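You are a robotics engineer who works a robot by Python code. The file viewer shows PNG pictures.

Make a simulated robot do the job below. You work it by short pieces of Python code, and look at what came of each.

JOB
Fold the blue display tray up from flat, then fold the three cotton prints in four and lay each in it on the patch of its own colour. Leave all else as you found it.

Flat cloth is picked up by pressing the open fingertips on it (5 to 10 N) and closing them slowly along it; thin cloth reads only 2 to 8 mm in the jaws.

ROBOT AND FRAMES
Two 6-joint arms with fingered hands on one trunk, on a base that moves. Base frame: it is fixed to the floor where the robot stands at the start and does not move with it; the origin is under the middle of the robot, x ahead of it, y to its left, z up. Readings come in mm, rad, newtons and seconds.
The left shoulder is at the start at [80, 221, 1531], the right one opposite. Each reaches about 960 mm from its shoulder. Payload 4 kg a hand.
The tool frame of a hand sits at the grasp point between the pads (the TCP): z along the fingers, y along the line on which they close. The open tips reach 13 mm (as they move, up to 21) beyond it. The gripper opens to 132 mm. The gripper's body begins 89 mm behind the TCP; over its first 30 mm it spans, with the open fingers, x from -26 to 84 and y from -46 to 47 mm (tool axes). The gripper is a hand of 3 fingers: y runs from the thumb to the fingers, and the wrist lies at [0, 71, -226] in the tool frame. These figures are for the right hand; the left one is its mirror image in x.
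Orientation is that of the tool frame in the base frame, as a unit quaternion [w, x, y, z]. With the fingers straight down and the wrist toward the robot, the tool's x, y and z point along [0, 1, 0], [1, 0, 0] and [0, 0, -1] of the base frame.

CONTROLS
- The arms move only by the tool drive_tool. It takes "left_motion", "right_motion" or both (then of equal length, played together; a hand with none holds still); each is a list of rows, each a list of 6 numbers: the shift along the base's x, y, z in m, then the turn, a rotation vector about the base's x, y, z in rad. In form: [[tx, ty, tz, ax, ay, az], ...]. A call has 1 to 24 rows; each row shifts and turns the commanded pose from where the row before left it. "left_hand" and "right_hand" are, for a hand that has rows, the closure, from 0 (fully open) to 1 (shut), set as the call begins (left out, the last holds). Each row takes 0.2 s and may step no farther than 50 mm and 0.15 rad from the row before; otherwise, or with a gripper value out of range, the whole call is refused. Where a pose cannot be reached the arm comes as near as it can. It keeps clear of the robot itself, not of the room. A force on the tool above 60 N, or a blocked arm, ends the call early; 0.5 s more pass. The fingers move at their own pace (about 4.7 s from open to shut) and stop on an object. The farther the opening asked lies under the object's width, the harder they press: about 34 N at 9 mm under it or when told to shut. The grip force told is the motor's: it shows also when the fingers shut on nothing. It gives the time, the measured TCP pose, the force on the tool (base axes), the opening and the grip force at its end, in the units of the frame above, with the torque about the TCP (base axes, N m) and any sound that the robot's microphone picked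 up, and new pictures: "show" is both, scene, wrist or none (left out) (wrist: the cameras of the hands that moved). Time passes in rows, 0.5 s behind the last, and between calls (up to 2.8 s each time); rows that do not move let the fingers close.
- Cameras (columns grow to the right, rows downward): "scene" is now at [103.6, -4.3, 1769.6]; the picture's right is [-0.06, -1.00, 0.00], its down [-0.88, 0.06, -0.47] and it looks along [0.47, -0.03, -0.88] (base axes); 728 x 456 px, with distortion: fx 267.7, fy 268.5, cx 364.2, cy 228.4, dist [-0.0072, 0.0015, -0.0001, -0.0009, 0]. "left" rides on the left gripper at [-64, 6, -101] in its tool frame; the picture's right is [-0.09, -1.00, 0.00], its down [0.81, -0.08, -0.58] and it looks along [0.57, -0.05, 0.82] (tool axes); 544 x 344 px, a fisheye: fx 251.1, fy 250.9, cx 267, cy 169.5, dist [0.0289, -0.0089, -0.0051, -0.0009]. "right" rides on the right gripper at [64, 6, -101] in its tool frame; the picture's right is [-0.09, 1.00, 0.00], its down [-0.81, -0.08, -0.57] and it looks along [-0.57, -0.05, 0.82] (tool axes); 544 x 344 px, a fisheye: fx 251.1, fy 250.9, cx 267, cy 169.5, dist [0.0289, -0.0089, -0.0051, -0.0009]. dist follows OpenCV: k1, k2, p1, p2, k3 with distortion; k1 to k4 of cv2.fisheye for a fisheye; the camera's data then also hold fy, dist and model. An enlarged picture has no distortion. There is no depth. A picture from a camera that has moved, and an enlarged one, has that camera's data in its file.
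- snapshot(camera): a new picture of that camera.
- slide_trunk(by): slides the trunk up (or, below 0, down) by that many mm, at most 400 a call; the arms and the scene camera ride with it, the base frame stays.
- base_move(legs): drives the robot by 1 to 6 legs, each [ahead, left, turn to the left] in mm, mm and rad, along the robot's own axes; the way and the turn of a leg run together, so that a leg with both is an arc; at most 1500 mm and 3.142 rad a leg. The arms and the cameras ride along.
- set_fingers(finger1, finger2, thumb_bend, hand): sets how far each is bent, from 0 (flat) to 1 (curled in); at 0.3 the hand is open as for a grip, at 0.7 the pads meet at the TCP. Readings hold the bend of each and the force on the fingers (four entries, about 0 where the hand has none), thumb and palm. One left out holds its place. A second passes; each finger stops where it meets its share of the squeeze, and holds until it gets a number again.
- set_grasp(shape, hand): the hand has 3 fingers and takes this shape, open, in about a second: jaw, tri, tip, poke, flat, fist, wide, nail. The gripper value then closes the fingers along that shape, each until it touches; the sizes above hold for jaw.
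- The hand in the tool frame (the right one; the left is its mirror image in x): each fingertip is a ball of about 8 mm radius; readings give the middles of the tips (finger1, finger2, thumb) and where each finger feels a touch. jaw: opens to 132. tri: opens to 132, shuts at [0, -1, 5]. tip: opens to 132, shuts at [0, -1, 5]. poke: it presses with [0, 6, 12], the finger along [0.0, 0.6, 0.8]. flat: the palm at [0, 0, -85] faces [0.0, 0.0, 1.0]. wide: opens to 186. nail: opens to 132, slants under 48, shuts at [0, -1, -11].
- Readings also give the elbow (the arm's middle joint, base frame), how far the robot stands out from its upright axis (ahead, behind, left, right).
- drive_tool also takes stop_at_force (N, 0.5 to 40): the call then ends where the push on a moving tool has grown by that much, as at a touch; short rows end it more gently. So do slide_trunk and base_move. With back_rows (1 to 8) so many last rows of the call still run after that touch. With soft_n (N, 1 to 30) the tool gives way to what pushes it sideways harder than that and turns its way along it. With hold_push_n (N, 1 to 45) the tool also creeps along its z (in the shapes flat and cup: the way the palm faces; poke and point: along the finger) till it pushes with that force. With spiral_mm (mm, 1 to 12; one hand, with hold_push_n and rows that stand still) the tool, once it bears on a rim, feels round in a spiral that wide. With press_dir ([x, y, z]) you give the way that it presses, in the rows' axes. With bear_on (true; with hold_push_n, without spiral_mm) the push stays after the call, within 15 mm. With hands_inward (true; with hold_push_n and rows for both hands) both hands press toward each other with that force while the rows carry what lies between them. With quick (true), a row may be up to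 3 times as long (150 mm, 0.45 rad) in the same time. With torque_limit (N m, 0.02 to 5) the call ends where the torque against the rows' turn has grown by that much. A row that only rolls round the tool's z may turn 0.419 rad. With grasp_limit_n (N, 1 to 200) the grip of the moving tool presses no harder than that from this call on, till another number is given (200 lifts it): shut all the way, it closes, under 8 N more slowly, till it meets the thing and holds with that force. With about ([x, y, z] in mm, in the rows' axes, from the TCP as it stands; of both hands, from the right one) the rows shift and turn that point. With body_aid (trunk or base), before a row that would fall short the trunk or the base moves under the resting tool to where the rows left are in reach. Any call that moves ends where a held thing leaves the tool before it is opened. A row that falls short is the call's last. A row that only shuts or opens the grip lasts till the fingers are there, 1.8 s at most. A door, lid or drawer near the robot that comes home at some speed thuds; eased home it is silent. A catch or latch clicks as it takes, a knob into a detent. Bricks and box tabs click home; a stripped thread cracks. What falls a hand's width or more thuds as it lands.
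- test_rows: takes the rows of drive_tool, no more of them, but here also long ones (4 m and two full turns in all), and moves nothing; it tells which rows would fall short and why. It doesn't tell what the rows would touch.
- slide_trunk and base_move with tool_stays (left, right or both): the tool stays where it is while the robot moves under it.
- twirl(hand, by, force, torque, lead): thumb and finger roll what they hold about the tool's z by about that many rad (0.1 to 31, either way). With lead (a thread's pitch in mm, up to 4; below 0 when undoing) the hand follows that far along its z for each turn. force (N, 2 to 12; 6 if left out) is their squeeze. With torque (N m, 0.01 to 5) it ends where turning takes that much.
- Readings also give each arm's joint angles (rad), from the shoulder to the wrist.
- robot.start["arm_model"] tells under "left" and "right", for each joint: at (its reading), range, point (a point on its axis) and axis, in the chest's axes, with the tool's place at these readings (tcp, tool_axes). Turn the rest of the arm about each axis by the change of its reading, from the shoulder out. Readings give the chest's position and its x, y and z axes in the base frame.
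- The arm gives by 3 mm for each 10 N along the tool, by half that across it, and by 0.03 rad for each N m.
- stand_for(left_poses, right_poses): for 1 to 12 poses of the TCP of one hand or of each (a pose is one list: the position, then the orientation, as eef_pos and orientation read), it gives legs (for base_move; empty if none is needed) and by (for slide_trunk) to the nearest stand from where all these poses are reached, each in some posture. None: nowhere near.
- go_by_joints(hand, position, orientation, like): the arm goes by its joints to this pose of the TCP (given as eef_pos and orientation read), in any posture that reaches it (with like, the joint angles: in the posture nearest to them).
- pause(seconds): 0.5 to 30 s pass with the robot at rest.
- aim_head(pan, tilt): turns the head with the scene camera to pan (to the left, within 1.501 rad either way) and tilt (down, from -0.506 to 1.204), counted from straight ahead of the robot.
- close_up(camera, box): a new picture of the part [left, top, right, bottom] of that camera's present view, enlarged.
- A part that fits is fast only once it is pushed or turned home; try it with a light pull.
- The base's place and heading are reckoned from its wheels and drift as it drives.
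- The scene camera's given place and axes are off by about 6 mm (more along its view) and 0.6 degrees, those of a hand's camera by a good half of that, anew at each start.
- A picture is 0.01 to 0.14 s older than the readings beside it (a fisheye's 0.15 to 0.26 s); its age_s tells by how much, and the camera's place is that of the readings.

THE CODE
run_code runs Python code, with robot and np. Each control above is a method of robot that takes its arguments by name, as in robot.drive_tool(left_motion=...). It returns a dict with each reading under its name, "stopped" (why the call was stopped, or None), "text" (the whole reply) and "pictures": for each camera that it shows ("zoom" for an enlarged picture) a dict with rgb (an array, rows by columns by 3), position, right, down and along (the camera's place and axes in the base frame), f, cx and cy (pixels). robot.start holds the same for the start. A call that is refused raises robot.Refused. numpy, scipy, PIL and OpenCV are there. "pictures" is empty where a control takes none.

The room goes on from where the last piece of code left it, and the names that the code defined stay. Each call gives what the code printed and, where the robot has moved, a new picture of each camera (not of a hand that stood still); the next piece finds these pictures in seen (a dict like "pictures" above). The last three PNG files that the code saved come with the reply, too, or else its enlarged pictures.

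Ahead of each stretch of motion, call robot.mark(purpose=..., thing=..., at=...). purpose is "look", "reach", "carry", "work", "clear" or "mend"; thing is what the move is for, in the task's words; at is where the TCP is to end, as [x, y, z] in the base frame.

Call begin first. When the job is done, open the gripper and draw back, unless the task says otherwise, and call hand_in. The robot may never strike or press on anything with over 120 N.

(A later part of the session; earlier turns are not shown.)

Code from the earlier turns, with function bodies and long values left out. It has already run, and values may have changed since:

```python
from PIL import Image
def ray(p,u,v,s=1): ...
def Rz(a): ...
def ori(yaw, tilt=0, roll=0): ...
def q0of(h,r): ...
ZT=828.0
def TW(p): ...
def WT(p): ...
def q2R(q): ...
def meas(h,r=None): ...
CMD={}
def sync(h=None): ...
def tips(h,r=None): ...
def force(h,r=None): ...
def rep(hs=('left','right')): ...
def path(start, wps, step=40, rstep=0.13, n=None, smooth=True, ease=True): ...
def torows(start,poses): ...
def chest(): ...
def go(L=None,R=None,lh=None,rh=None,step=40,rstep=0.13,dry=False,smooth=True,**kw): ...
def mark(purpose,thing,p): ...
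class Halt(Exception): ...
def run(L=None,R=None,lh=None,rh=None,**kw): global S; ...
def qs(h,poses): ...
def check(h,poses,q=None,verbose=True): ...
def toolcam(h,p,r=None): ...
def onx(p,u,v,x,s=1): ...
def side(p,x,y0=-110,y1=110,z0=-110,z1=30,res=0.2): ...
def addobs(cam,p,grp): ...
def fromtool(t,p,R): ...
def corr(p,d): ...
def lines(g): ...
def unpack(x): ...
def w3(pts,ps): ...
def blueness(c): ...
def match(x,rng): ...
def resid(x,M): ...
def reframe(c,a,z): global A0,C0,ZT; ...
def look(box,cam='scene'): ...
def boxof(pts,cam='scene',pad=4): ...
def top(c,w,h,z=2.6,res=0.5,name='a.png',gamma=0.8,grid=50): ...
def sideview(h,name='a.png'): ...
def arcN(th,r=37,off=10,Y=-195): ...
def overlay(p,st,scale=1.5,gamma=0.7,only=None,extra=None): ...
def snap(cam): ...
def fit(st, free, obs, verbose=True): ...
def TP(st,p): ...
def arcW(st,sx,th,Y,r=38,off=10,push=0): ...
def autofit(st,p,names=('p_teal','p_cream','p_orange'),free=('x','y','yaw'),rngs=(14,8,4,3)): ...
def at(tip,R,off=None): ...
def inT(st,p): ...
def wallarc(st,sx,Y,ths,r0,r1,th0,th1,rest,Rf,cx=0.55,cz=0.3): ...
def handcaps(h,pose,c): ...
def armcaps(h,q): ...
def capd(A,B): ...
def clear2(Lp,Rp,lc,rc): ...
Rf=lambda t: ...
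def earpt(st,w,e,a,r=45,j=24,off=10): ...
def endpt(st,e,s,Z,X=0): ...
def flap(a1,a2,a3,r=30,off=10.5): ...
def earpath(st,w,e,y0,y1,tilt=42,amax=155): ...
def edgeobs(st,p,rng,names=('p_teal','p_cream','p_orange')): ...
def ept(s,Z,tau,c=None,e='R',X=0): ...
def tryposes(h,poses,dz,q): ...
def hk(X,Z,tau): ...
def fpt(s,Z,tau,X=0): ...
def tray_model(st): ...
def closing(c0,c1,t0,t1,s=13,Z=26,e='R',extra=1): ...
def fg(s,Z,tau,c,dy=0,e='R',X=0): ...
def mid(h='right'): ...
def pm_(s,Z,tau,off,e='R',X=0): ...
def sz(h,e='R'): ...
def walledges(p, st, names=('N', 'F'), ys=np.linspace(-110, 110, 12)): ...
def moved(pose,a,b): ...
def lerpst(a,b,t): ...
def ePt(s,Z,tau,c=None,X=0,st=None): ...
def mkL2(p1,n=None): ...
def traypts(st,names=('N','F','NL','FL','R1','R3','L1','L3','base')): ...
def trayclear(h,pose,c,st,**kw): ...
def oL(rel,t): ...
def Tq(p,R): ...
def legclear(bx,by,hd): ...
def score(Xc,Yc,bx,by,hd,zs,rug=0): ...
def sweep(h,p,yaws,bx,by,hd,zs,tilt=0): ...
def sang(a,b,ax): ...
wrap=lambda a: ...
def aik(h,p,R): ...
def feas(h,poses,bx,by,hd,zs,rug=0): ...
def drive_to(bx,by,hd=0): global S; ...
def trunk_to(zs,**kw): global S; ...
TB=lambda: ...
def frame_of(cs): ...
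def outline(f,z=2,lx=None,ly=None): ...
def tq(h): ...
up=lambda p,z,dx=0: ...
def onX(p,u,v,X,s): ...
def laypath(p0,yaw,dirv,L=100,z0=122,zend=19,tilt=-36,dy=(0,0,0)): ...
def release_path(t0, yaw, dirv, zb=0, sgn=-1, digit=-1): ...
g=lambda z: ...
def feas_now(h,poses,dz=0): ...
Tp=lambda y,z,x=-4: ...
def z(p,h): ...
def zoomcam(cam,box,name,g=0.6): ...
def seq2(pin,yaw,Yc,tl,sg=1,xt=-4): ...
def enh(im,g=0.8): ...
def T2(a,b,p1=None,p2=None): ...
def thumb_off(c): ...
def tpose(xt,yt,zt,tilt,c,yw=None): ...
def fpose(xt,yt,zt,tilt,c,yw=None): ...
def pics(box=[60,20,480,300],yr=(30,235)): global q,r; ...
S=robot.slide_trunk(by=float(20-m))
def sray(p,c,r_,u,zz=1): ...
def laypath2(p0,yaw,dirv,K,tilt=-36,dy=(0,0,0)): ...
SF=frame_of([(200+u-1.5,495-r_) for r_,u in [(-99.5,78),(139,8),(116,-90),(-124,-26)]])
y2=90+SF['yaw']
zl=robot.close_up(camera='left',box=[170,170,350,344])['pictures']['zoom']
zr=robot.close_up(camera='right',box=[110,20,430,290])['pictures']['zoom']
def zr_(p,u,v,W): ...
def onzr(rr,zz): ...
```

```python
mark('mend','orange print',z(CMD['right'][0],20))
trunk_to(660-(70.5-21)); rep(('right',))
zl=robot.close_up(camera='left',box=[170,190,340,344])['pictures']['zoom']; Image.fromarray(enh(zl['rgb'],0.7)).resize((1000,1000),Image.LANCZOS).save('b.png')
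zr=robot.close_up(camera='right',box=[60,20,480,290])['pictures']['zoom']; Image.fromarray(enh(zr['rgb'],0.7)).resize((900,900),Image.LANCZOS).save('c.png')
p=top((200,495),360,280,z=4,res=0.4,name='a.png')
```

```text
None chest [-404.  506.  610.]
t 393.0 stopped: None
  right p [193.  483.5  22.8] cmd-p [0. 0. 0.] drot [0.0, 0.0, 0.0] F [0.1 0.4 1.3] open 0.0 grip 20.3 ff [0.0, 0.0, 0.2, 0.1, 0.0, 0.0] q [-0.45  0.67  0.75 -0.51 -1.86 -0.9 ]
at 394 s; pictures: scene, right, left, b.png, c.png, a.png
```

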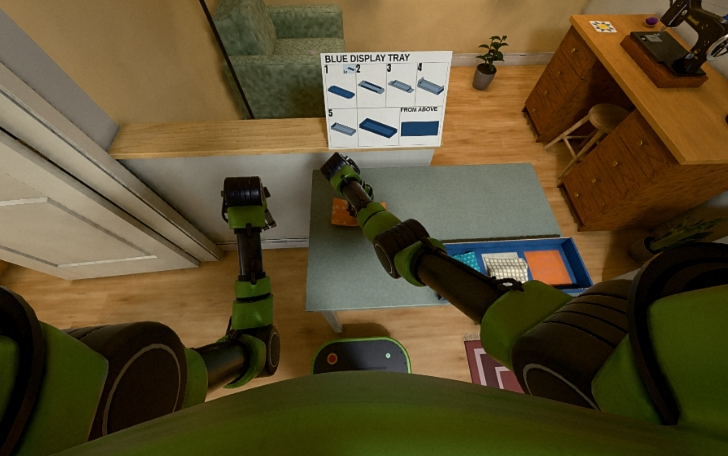

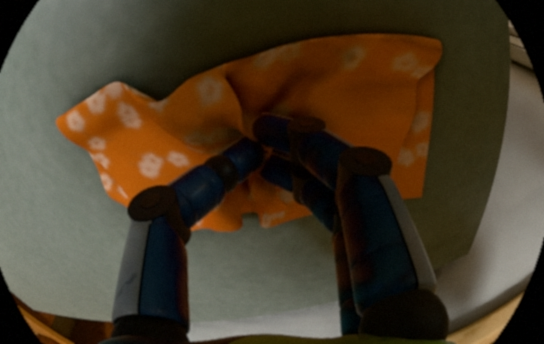

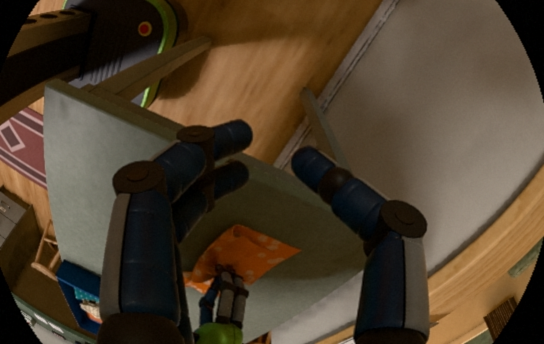

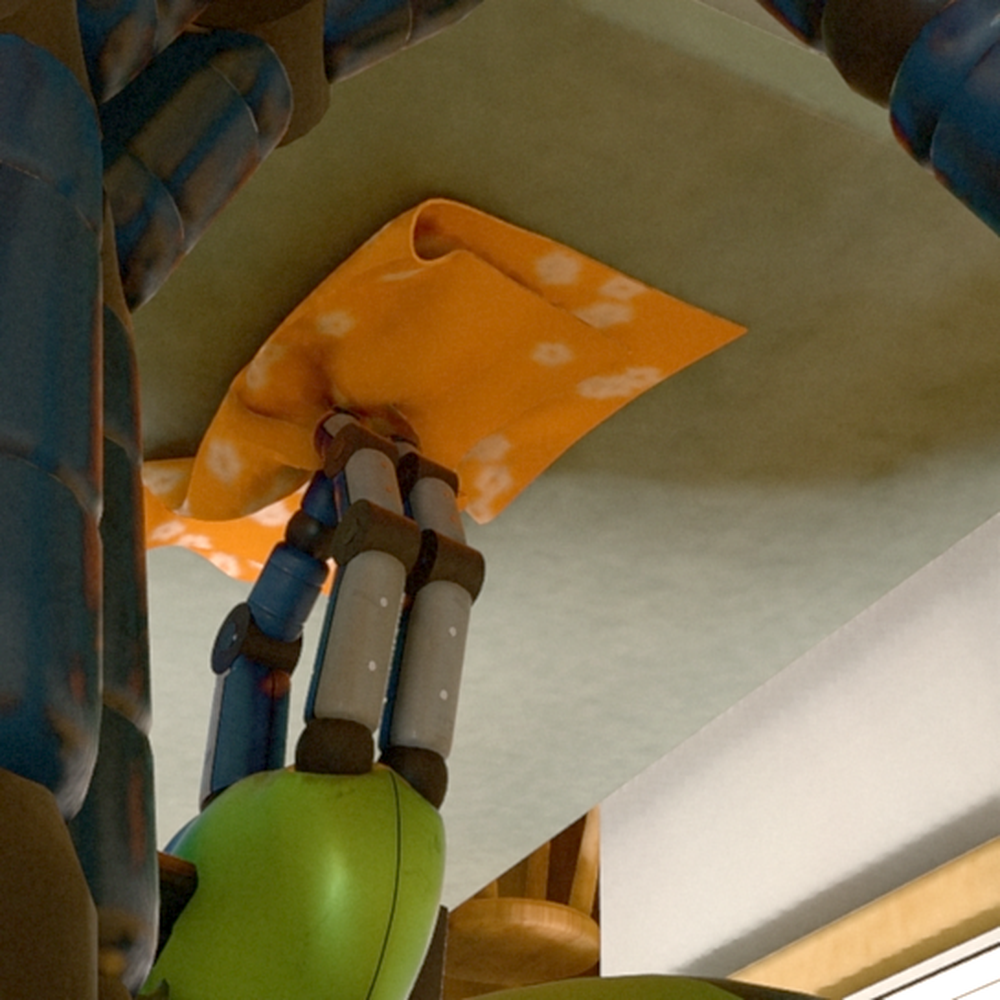

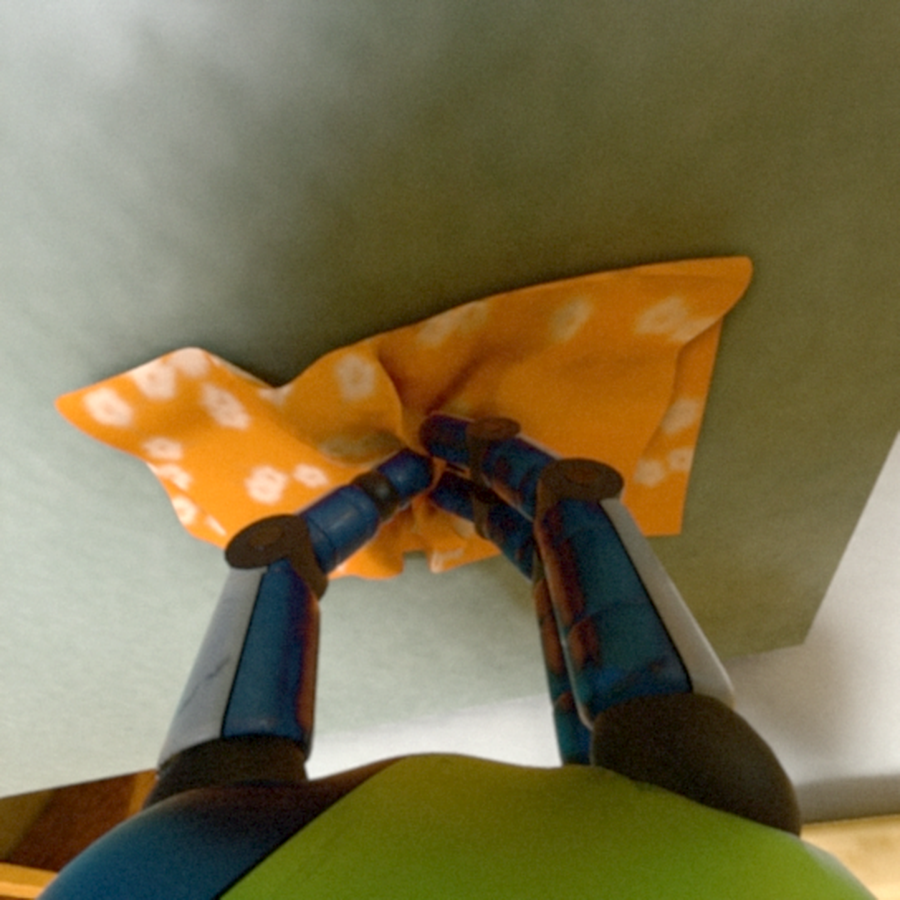

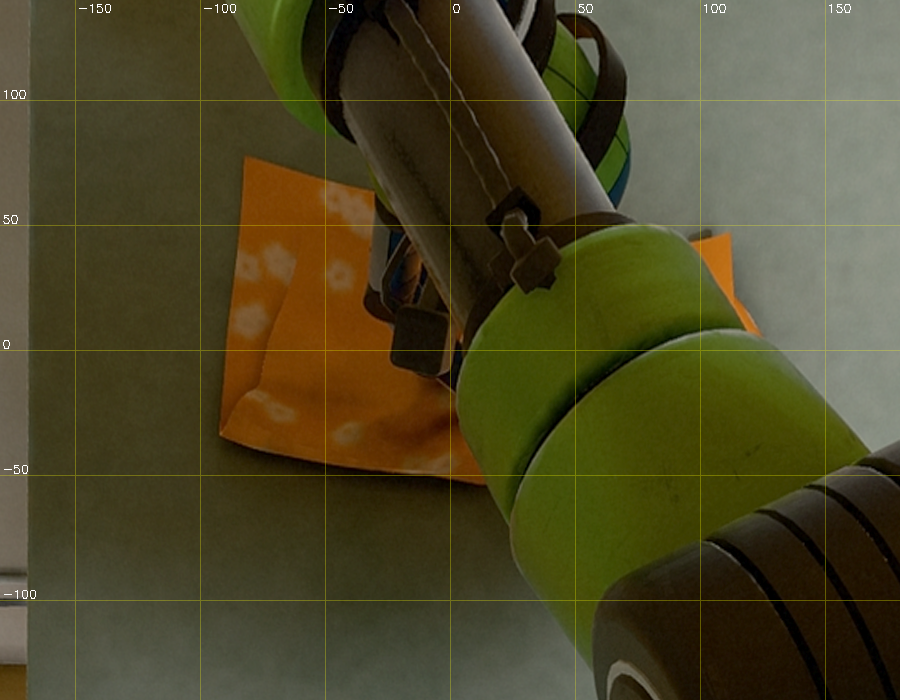

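```python
c0=CMD['right'][0].copy(); R0=CMD['right'][1]
W=[(c0+[0,0,3],R0),(c0+[0,0,6],R0),(c0+[0,0,14],R0)]
W2=[(c0+[-6,-12,42],ori(y2+8,5)),(np.array([150,410,88.]),ori(120,4)),(np.array([125,350,95.]),ori(165,0))]
pr=W+path(W[-1],W2,35,0.14); print(len(pr),feas_now('right',pr)[:,4].round(2))
WL=[(np.array([135,690,105.]),ori(192))]
pl=[CMD['left']]*3+path(CMD['left'],WL,n=len(pr)-3); print(qs('left',pl)[-1].round(2),clear2(pl,pr,.6,.6))
mark('mend','orange print',pr[-1][0])
run(pl,pr,0.62,0.62); rep()
p=top((200,495),360,280,z=4,res=0.4,name='a.png')
zl=robot.close_up(camera='left',box=[130,100,400,344])['pictures']['zoom']; Image.fromarray(enh(zl['rgb'],0.7)).resize((900,900),Image.LANCZOS).save('b.png')
zr=robot.close_up(camera='right',box=[130,70,400,344])['pictures']['zoom']; Image.fromarray(enh(zr['rgb'],0.7)).resize((900,900),Image.LANCZOS).save('c.png')
```

```text
16 [-1.85 -1.86 -1.89 -1.92 -1.92 -1.89 -1.85 -1.79 -1.73 -1.67 -1.59 -1.52 -1.45 -1.38 -1.32 -1.29]
[-0.13  0.08  1.87 -0.22 -1.29 -2.82  0.02] (127.1, 'wrist/wrist')
t 398.2 stopped: None
  left p [134.9 689.1 104.2] cmd-p [0.1 0.9 0.8] drot [0.001, -0.002, -0.003] F [-0.2 -0.5 -0.8] open 50.2 grip 0.1 ff [0.0, 0.0, 0.1, 0.0, 0.0, 0.0] q [-0.13  0.07  1.88 -0.23 -1.29 -2.81]
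  right p [124.7 348.7  94.1] cmd-p [0.3 1.3 0.9] drot [-0.003, 0.001, -0.002] F [-0.4  0.4  0. ] open 50.9 grip 0.0 ff [0.0, 0.0, 0.0, 0.0, 0.0, 0.0] q [-0.21  0.05  1.87 -0.31 -1.29 -2.68]
at 398 s; pictures: scene, right, left, a.png, b.png, c.png
```

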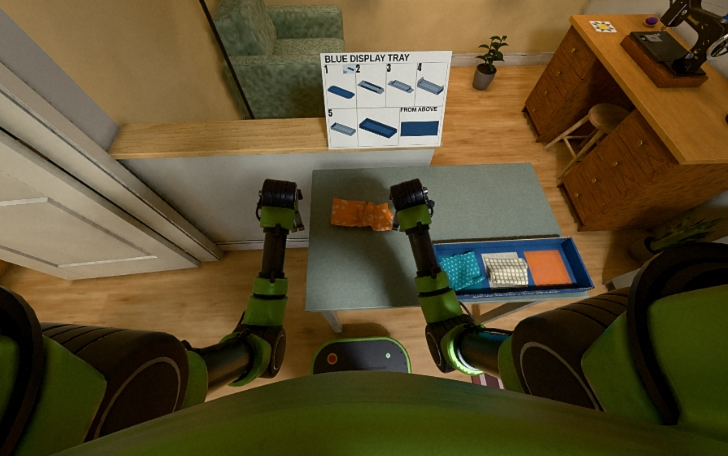

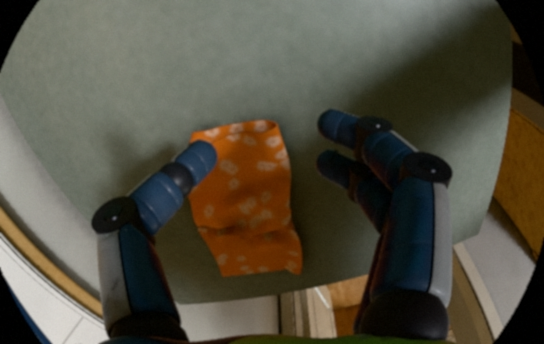

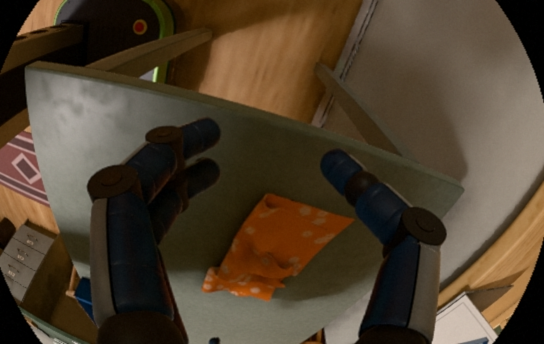

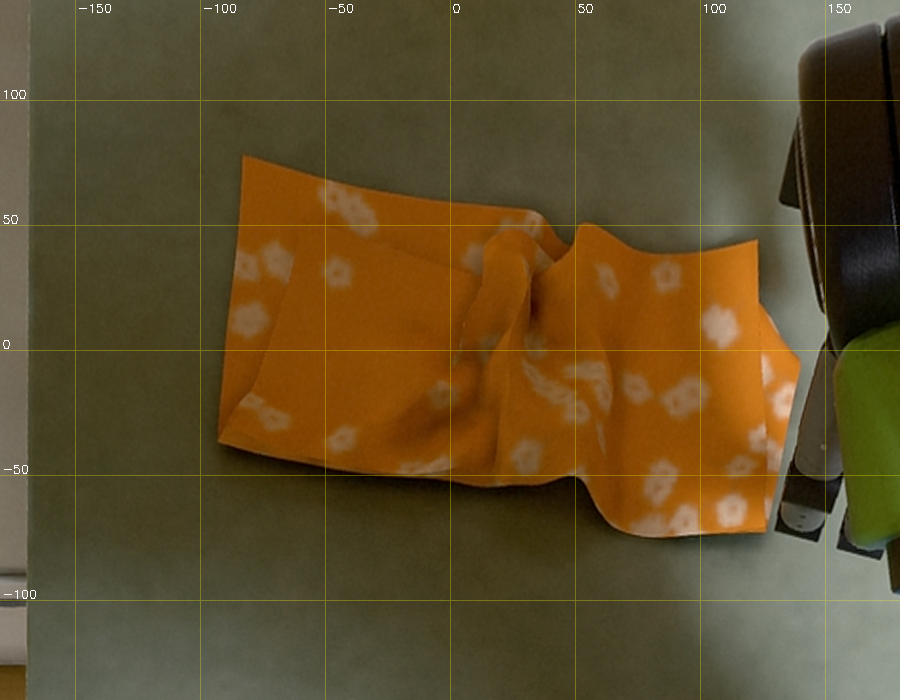

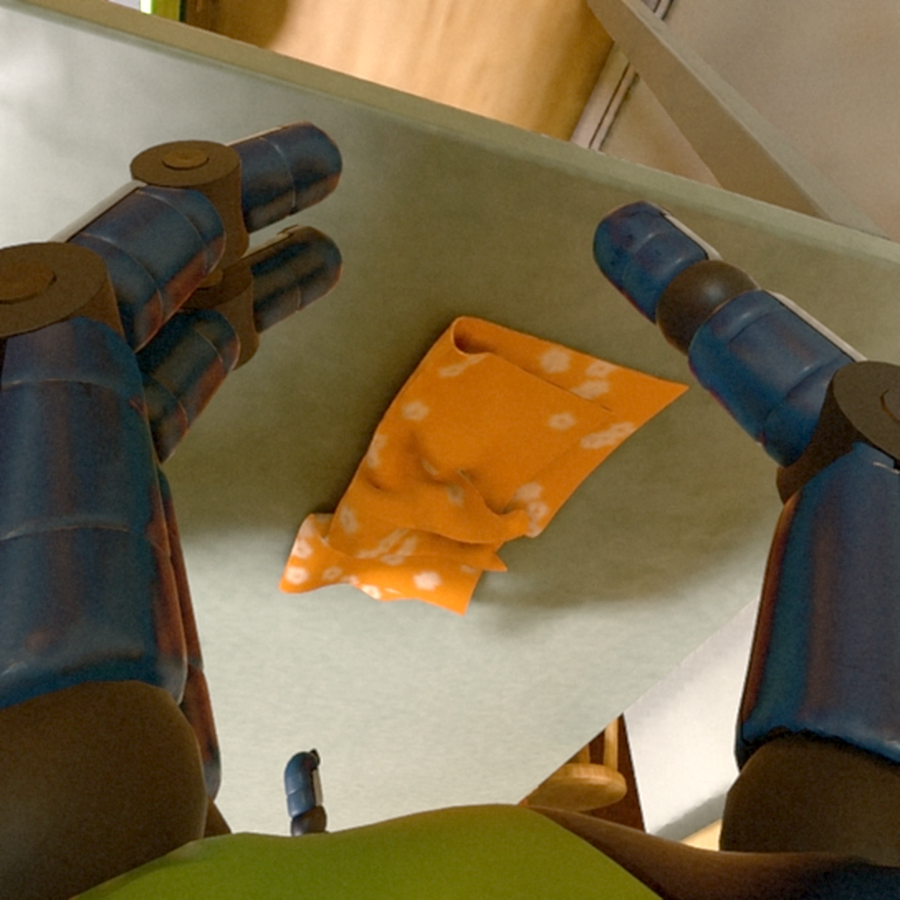

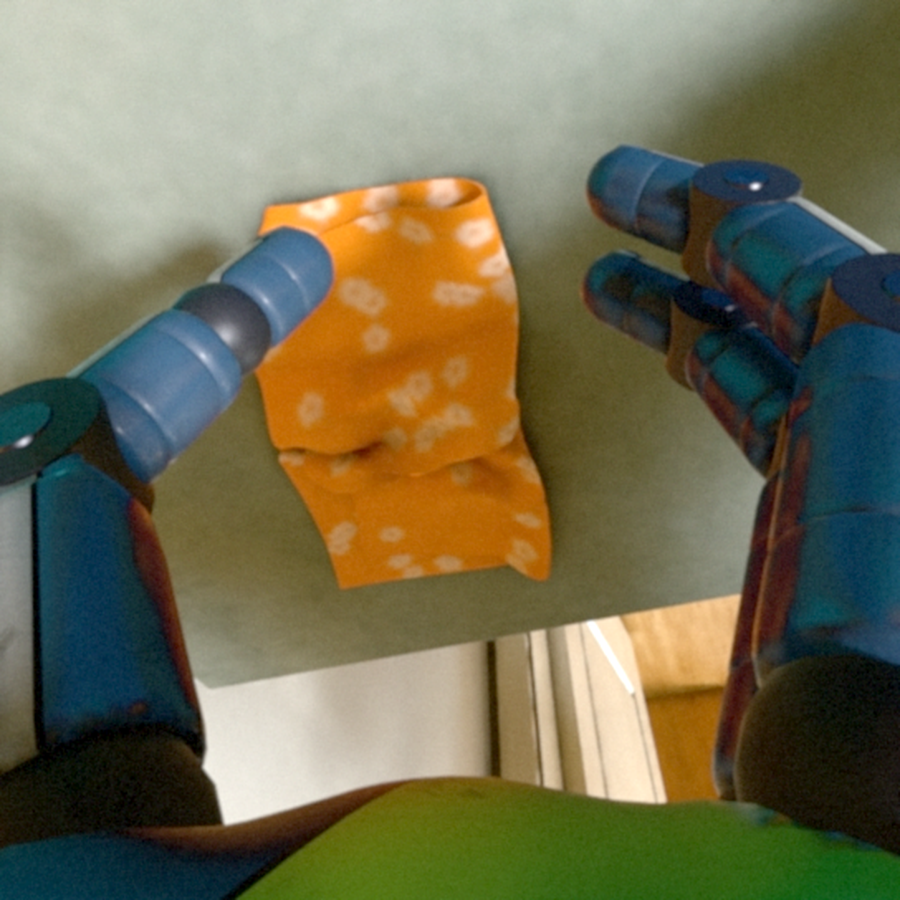

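```python
zr=robot.close_up(camera='right',box=[165,105,255,185])['pictures']['zoom']; Image.fromarray(enh(zr['rgb'],0.9)).resize((900,900),Image.LANCZOS).save('c.png')
zq=look(boxof([(x_,y_,0) for x_ in (120,280) for y_ in (340,600)])); Image.fromarray(enh(zq['rgb'],1.0)).resize((1456,912),Image.LANCZOS).save('a.png')
zl=robot.close_up(camera='left',box=[190,220,320,320])['pictures']['zoom']; Image.fromarray(enh(zl['rgb'],0.9)).resize((900,900),Image.LANCZOS).save('b.png')
```

```text
at 398 s; pictures: c.png, a.png, b.png
```

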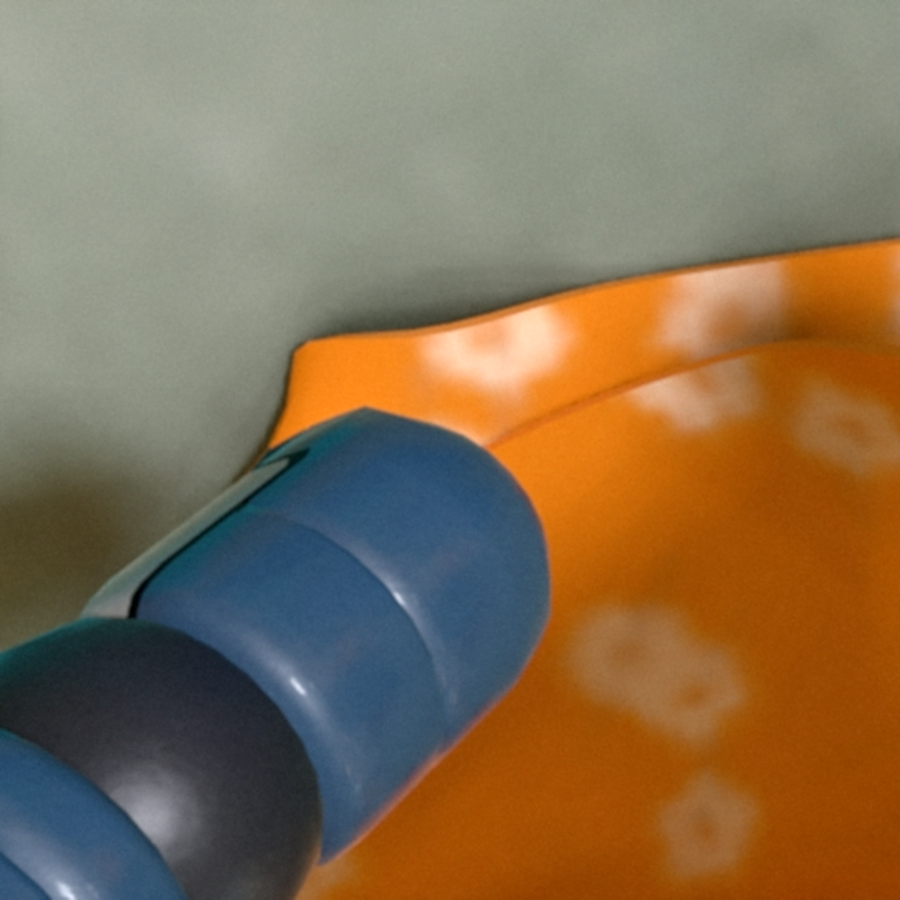

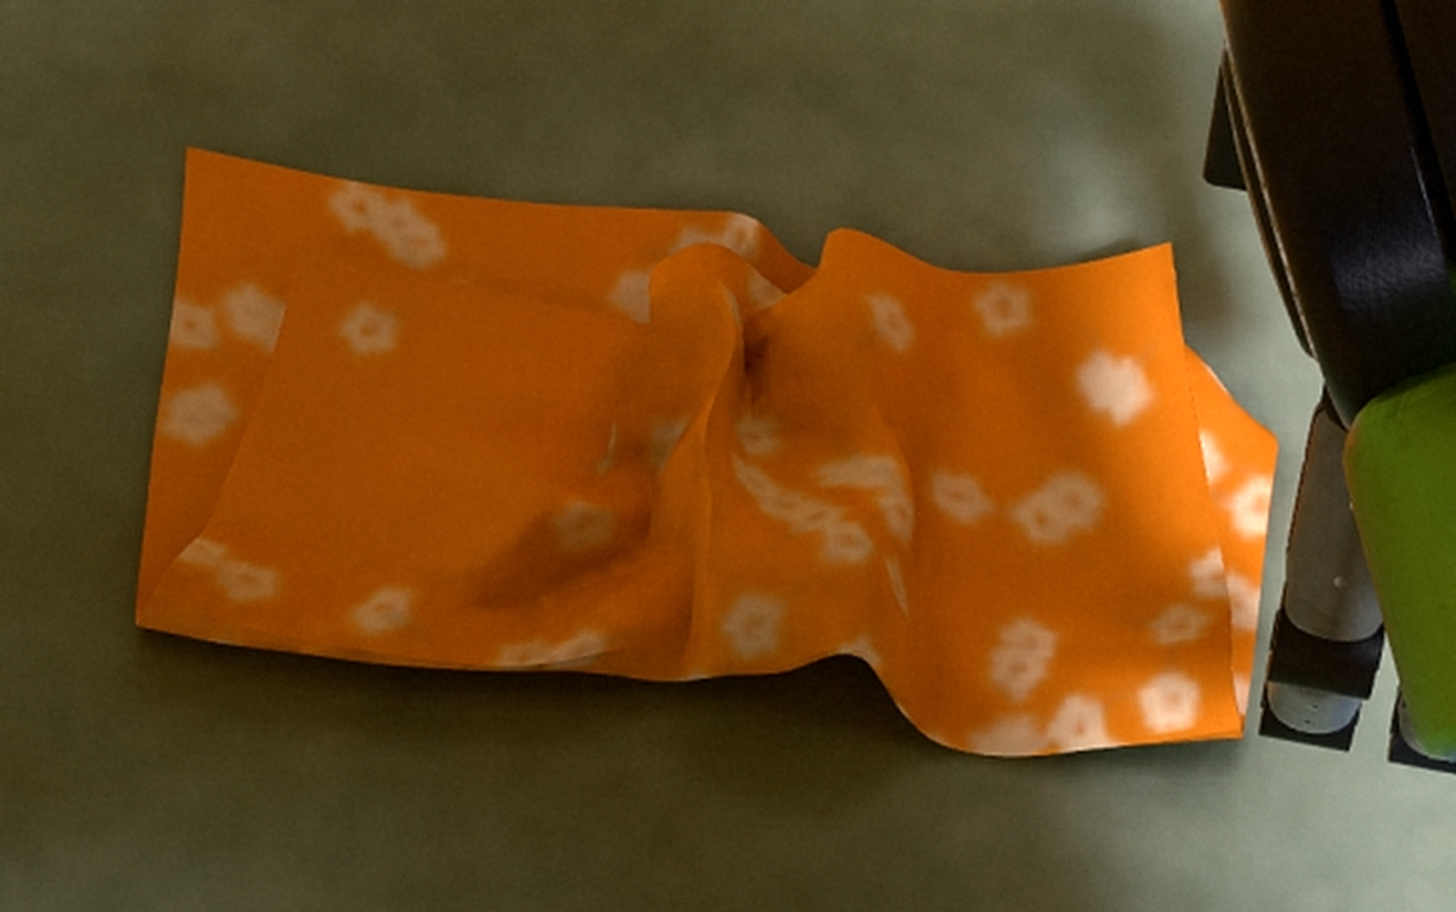

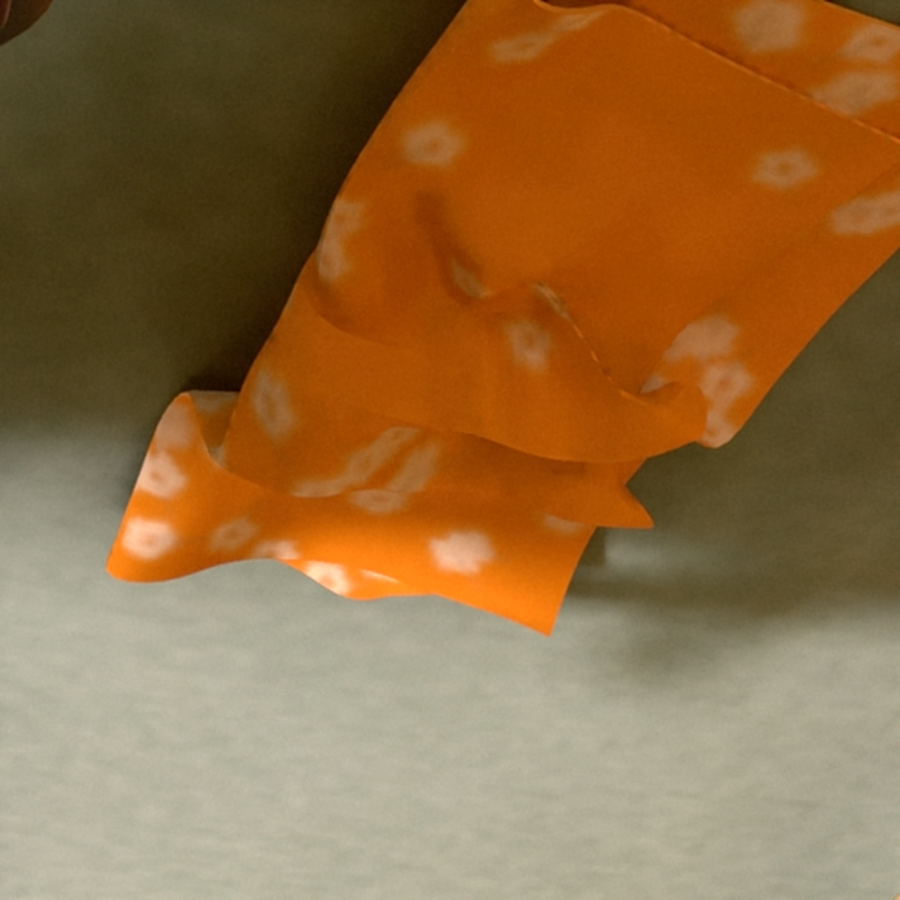

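```python
def ru(r_,u,zz=0): return np.array([200+u-1.5,495-r_,zz],float)
cL,cR=ru(-50,7),ru(90,-10)
yL0,yR0=171,184
for rl in (0,3,5):
    for sg in (1,-1):
        a=(z(cL,15),ori(yL0,3,sg*rl)); b=(z(cR,15),ori(yR0,3,-sg*rl))
        print(rl,sg,clear2([a],[b],.66,.66),qs('left',[a])[0,5].round(2),qs('right',[b])[0,5].round(2))
ax=Rz(np.radians(-11))@np.array([0,1.,0])
a=(z(cL+ax*28,15),ori(yL0+17,3,5)); b=(z(cR-ax*28,15),ori(yR0-17,3,-5))
print(clear2([a],[b],.66,.66))
```

```text
0 1 (8.9, 'wrist/wrist') -2.91 -2.93
0 -1 (8.9, 'wrist/wrist') -2.91 -2.93
3 1 (32.7, 'wrist/wrist') -2.94 -2.95
3 -1 (-14.8, 'wrist/wrist') -2.89 -2.91
5 1 (48.6, 'wrist/wrist') -2.96 -2.97
5 -1 (-30.3, 'wrist/wrist') -2.87 -2.89
(69.9, 'wrist/wrist')
at 398 s; pictures: none, as the robot has not moved
```

```python
yL0,yR0=172,183
RL0,RR0=ori(yL0,3,2.5),ori(yR0,3,-2.5)
WL=[(z(cL+[-8,18,0],62),ori(yL0+4,2,2)),(z(cL,38),RL0),(z(cL,20),RL0)]
WR=[(z(cR+[-8,-10,0],66),ori(yR0-3,2,-2)),(z(cR,42),RR0),(z(cR,22),RR0)]
pl=path(CMD['left'],WL,28,0.1); pr=path(CMD['right'],WR,28,0.1); n=max(len(pl),len(pr))
pl=path(CMD['left'],WL,28,0.1,n=n); pr=path(CMD['right'],WR,28,0.1,n=n)
print(n,clear2(pl,pr,.66,.66),qs('left',pl)[:,5].min(),qs('right',pr)[:,5].min())
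mark('mend','orange print',z(cR,15))
run(pl,pr,0.66,0.66)
run([CMD['left']]*6,[CMD['right']]*6,hold_push_n=4.5); rep()
def RU(P): P=np.atleast_2d(P); return np.c_[495-P[:,1],P[:,0]-198.5,P[:,2]].round(1)
print(RU(tips('left')),RU(tips('right')))
p=top((200,495),360,280,z=4,res=0.4,name='a.png')
```

```text
9 (26.6, 'wrist/wrist') -2.9175749365915506 -2.930842337142002
t 402.1 stopped: None
  >> left_mean force: [0.41, 0.04, 3.13]
  >> right_mean force: [0.12, -0.18, 3.0]
  left p [205.6 543.9  16.8] cmd-p [0. 0. 0.] drot [0.0, 0.0, 0.0] F [0.8 0.3 4.2] open 44.4 grip 0.0 ff [0.0, 0.2, 0.0, 0.1, 0.0, 0.0] q [-0.33  0.33  1.29 -0.1  -0.97 -2.91]
  right p [187.8 403.9  17. ] cmd-p [0. 0. 0.] drot [0.0, 0.0, 0.0] F [-0.7  0.1  5.3] open 44.6 grip 0.0 ff [0.1, 0.0, 0.0, 0.0, 0.0, 0.0] q [-0.23  0.23  1.43 -0.08 -1.01 -2.93]
[[-64.1 -22.3  12.6]
 [-41.6 -25.   14. ]
 [-44.4  38.8  11.4]] [[104.6 -40.9  12.4]
 [ 80.9 -41.6  13.7]
 [ 89.2  20.2  11.3]]
at 402 s; pictures: scene, right, left, a.png
```

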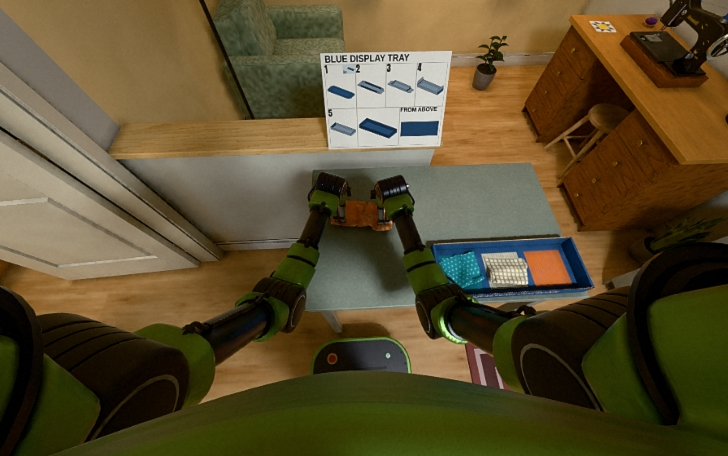

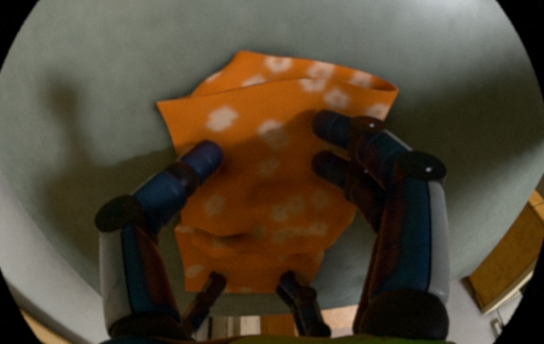

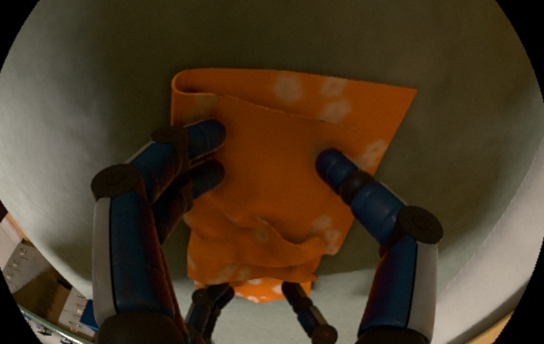

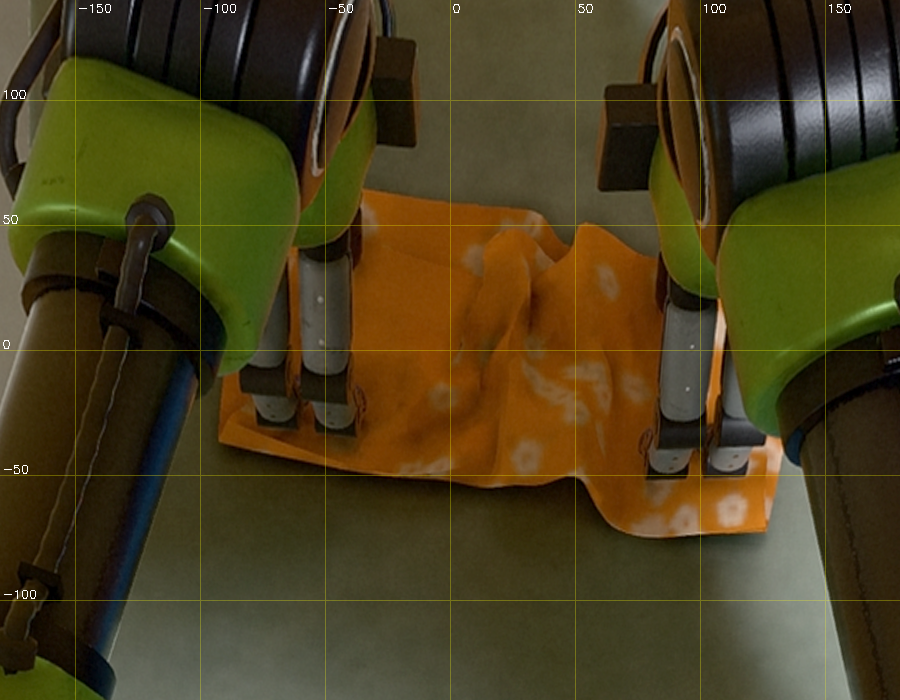

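```python
a0,b0=CMD['left'],CMD['right']; N=8
pl=[(a0[0]+ax*25*i/N,Rz(np.radians(15*i/N))@a0[1]) for i in range(1,N+1)]
pr=[(b0[0]-ax*25*i/N,Rz(np.radians(-15*i/N))@b0[1]) for i in range(1,N+1)]
mark('mend','orange print',pr[-1][0])
run(pl,pr,hold_push_n=4); rep()
print(RU(tips('left')),RU(tips('right')))
p=top((200,495),360,280,z=4,res=0.4,name='a.png')
zl=robot.close_up(camera='left',box=[110,30,450,330])['pictures']['zoom']; Image.fromarray(enh(zl['rgb'],0.7)).resize((900,900),Image.LANCZOS).save('b.png')
zr=robot.close_up(camera='right',box=[100,30,440,330])['pictures']['zoom']; Image.fromarray(enh(zr['rgb'],0.7)).resize((900,900),Image.LANCZOS).save('c.png')
```

```text
t 404.4 stopped: None
  left p [210.5 567.   16.9] cmd-p [0. 0. 0.] drot [0.0, 0.0, 0.0] F [-1.2 -4.3  5.6] open 43.9 grip 0.0 ff [0.0, 0.0, 0.0, 0.1, 0.0, 0.1] q [-0.31  0.33  1.29 -0.26 -1.01 -2.63]
  right p [183.6 380.   17.5] cmd-p [0. 0. 0.] drot [0.0, 0.0, 0.0] F [0.7 2.1 4. ] open 44.2 grip 0.2 ff [0.1, 0.1, 0.1, 0.0, 0.0, 0.1] q [-0.21  0.21  1.46 -0.25 -1.06 -2.65]
[[-79.4 -20.3  12.7]
 [-56.9 -17.3  14.1]
 [-75.8  42.7  10.7]] [[120.3 -47.6  12.8]
 [ 97.2 -42.2  14.2]
 [121.2  15.4  11.9]]
at 404 s; pictures: scene, right, left, a.png, b.png, c.png
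```

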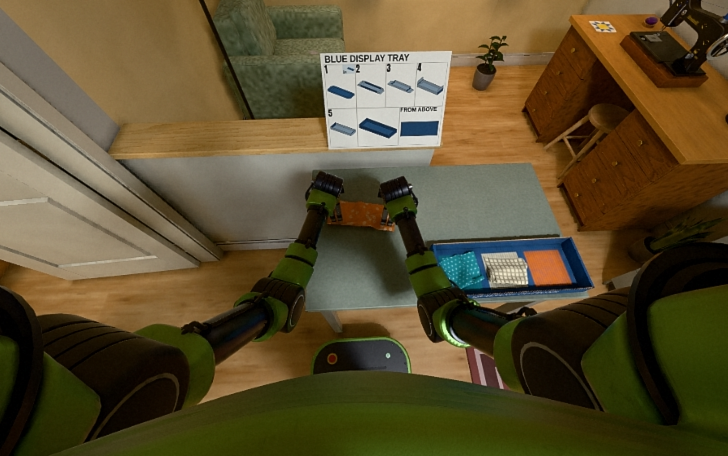

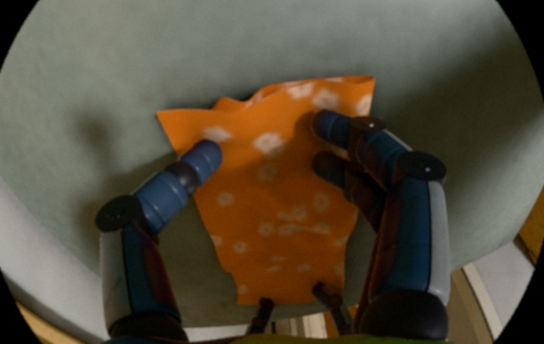

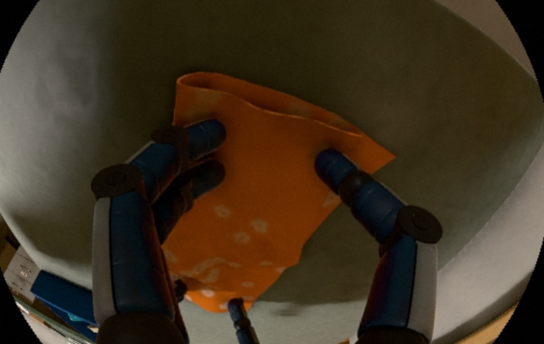

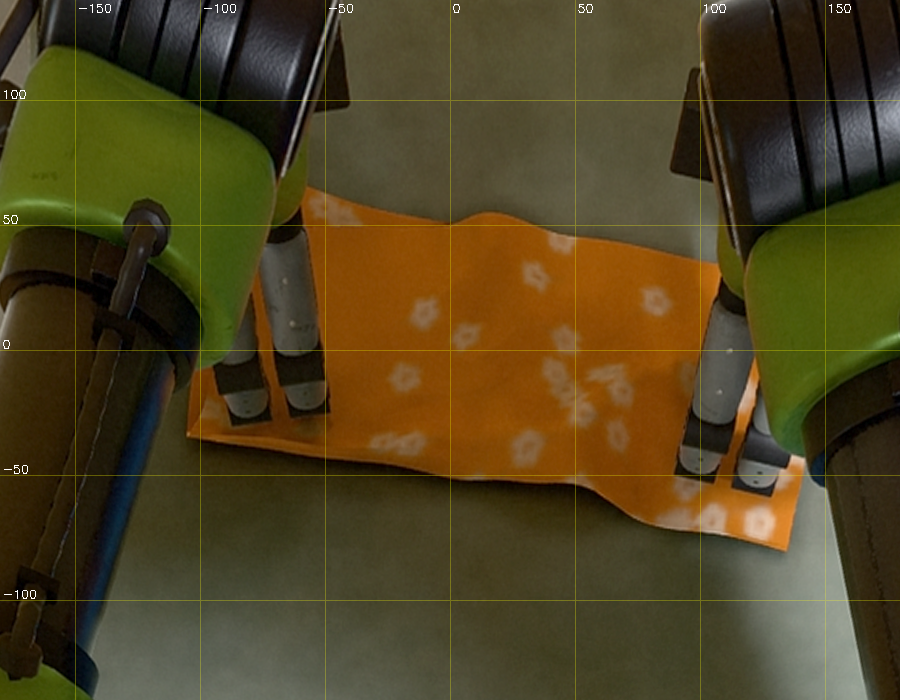

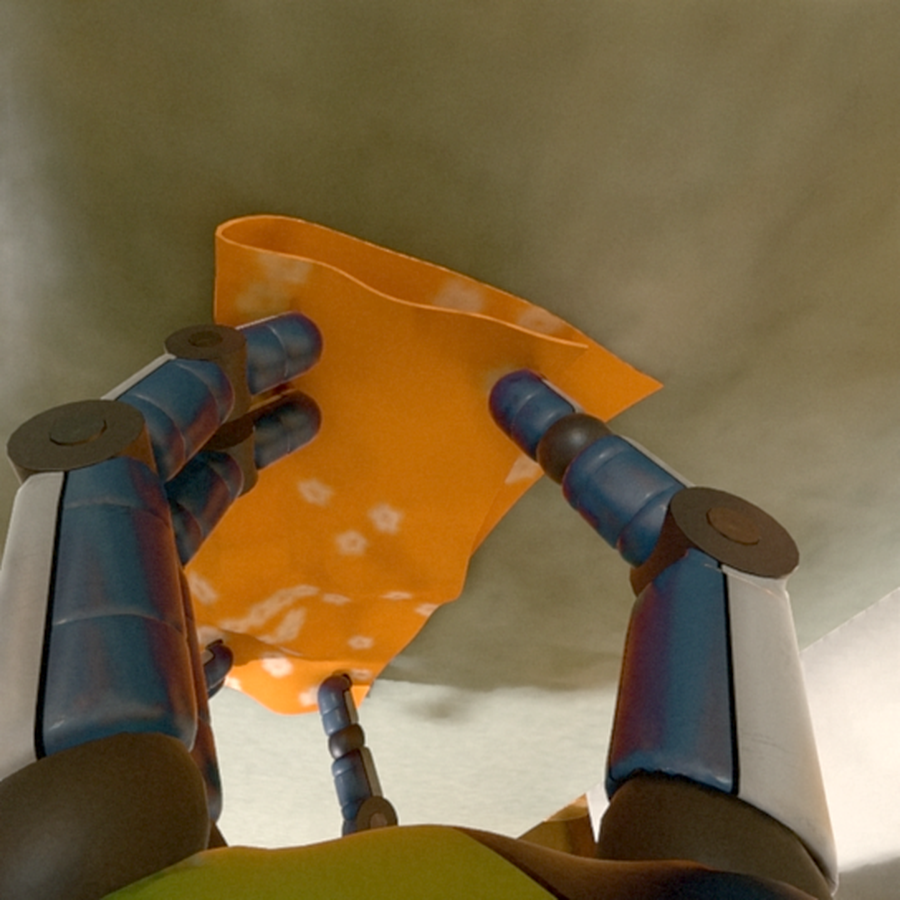

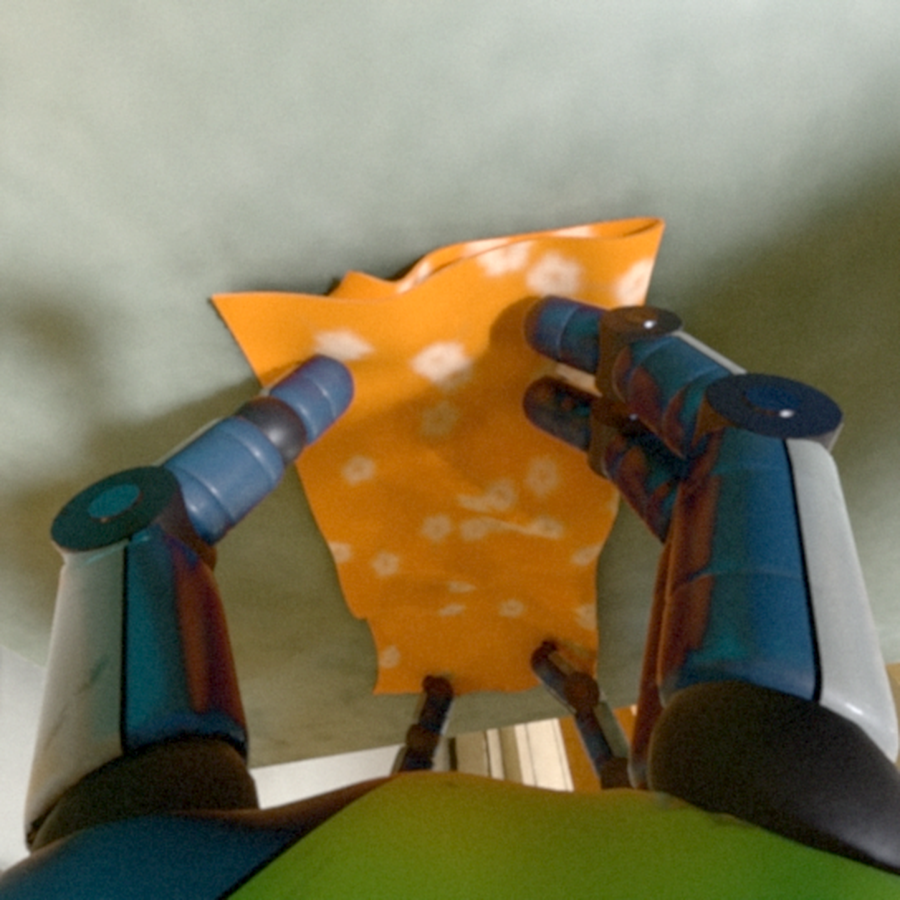

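```python
def onzru(rr,zz): o,d=rr; return RU(WT(o+d*(ZT+zz-o[2])/d[2]))[0]
print('L bottom corner',onzru(zr_(zl,663,385,900),1.5),'top corner',[onzru(zr_(zl,588,346,900),zz) for zz in (4,8)],'fold',onzru(zr_(zl,216,235,900),10),'bottom near',onzru(zr_(zl,255,216,900),1.5))
print('R top corner',[onzru(zr_(zr,211,296,900),zz) for zz in (4,10,15)],'bottom',onzru(zr_(zr,350,272,900),2),'fold',onzru(zr_(zr,664,220,900),6))
```

```text
L bottom corner [-80.2  85.9   1.5] top corner [array([-88.2,  58.9,   4. ]), array([-90. ,  56.9,   8. ])] fold [-98.4 -36.4  10. ] bottom near [-101.6  -30.2    1.5]
R top corner [array([151.2,  31.4,   4. ]), array([152.9,  28.1,  10. ]), array([154.3,  25.3,  15. ])] bottom [145.7  -2.5   2. ] fold [136.1 -76.    6. ]
at 404 s; pictures: none, as the robot has not moved
```

```python
a0,b0=CMD['left'],CMD['right']; N=6
piv=b0[0].copy(); pl=[]
for i in range(1,N+1):
    Rr=Rz(np.radians(-7.0*i/N)); v=a0[0]-piv
    pl.append((piv+Rr@v*np.array([1,1,1])-ax*2*i/N,Rr@a0[1]))
print(RU([p_ for p_,_ in pl])[-1], qs('left',pl)[-1].round(2))
mark('mend','orange print',pl[-1][0])
run(pl,[b0]*N,hold_push_n=3); rep()
print(RU(tips('left')),RU(tips('right')))
p=top((200,495),360,280,z=4,res=0.4,name='a.png')
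zl=robot.close_up(camera='left',box=[110,30,450,330])['pictures']['zoom']; Image.fromarray(enh(zl['rgb'],0.7)).resize((900,900),Image.LANCZOS).save('b.png')
```

```text
[-65.3  34.2  16.9] [-0.3   0.41  1.16 -0.17 -0.94 -2.78  0.  ]
t 406.0 stopped: None
  left p [232.  562.2  17.2] cmd-p [0. 0. 0.] drot [0.0, 0.0, 0.0] F [-1.8 -0.1  4.1] open 45.1 grip 0.0 ff [0.0, 0.1, 0.0, 0.0, 0.1, 0.0] q [-0.3   0.4   1.19 -0.18 -0.96 -2.77]
  right p [182.8 379.3  18. ] cmd-p [0. 0. 0.] drot [0.0, 0.0, 0.0] F [0.4 1.1 3.4] open 43.4 grip 0.2 ff [0.0, 0.1, 0.0, 0.0, 0.0, 0.1] q [-0.21  0.21  1.46 -0.25 -1.06 -2.65]
[[-78.1   2.2  13.1]
 [-55.5   2.7  14.4]
 [-67.3  66.2  11.6]] [[121.  -48.4  13.3]
 [ 97.8 -43.   14.7]
 [121.7  14.1  11.8]]
at 406 s; pictures: scene, left, a.png, b.png
```

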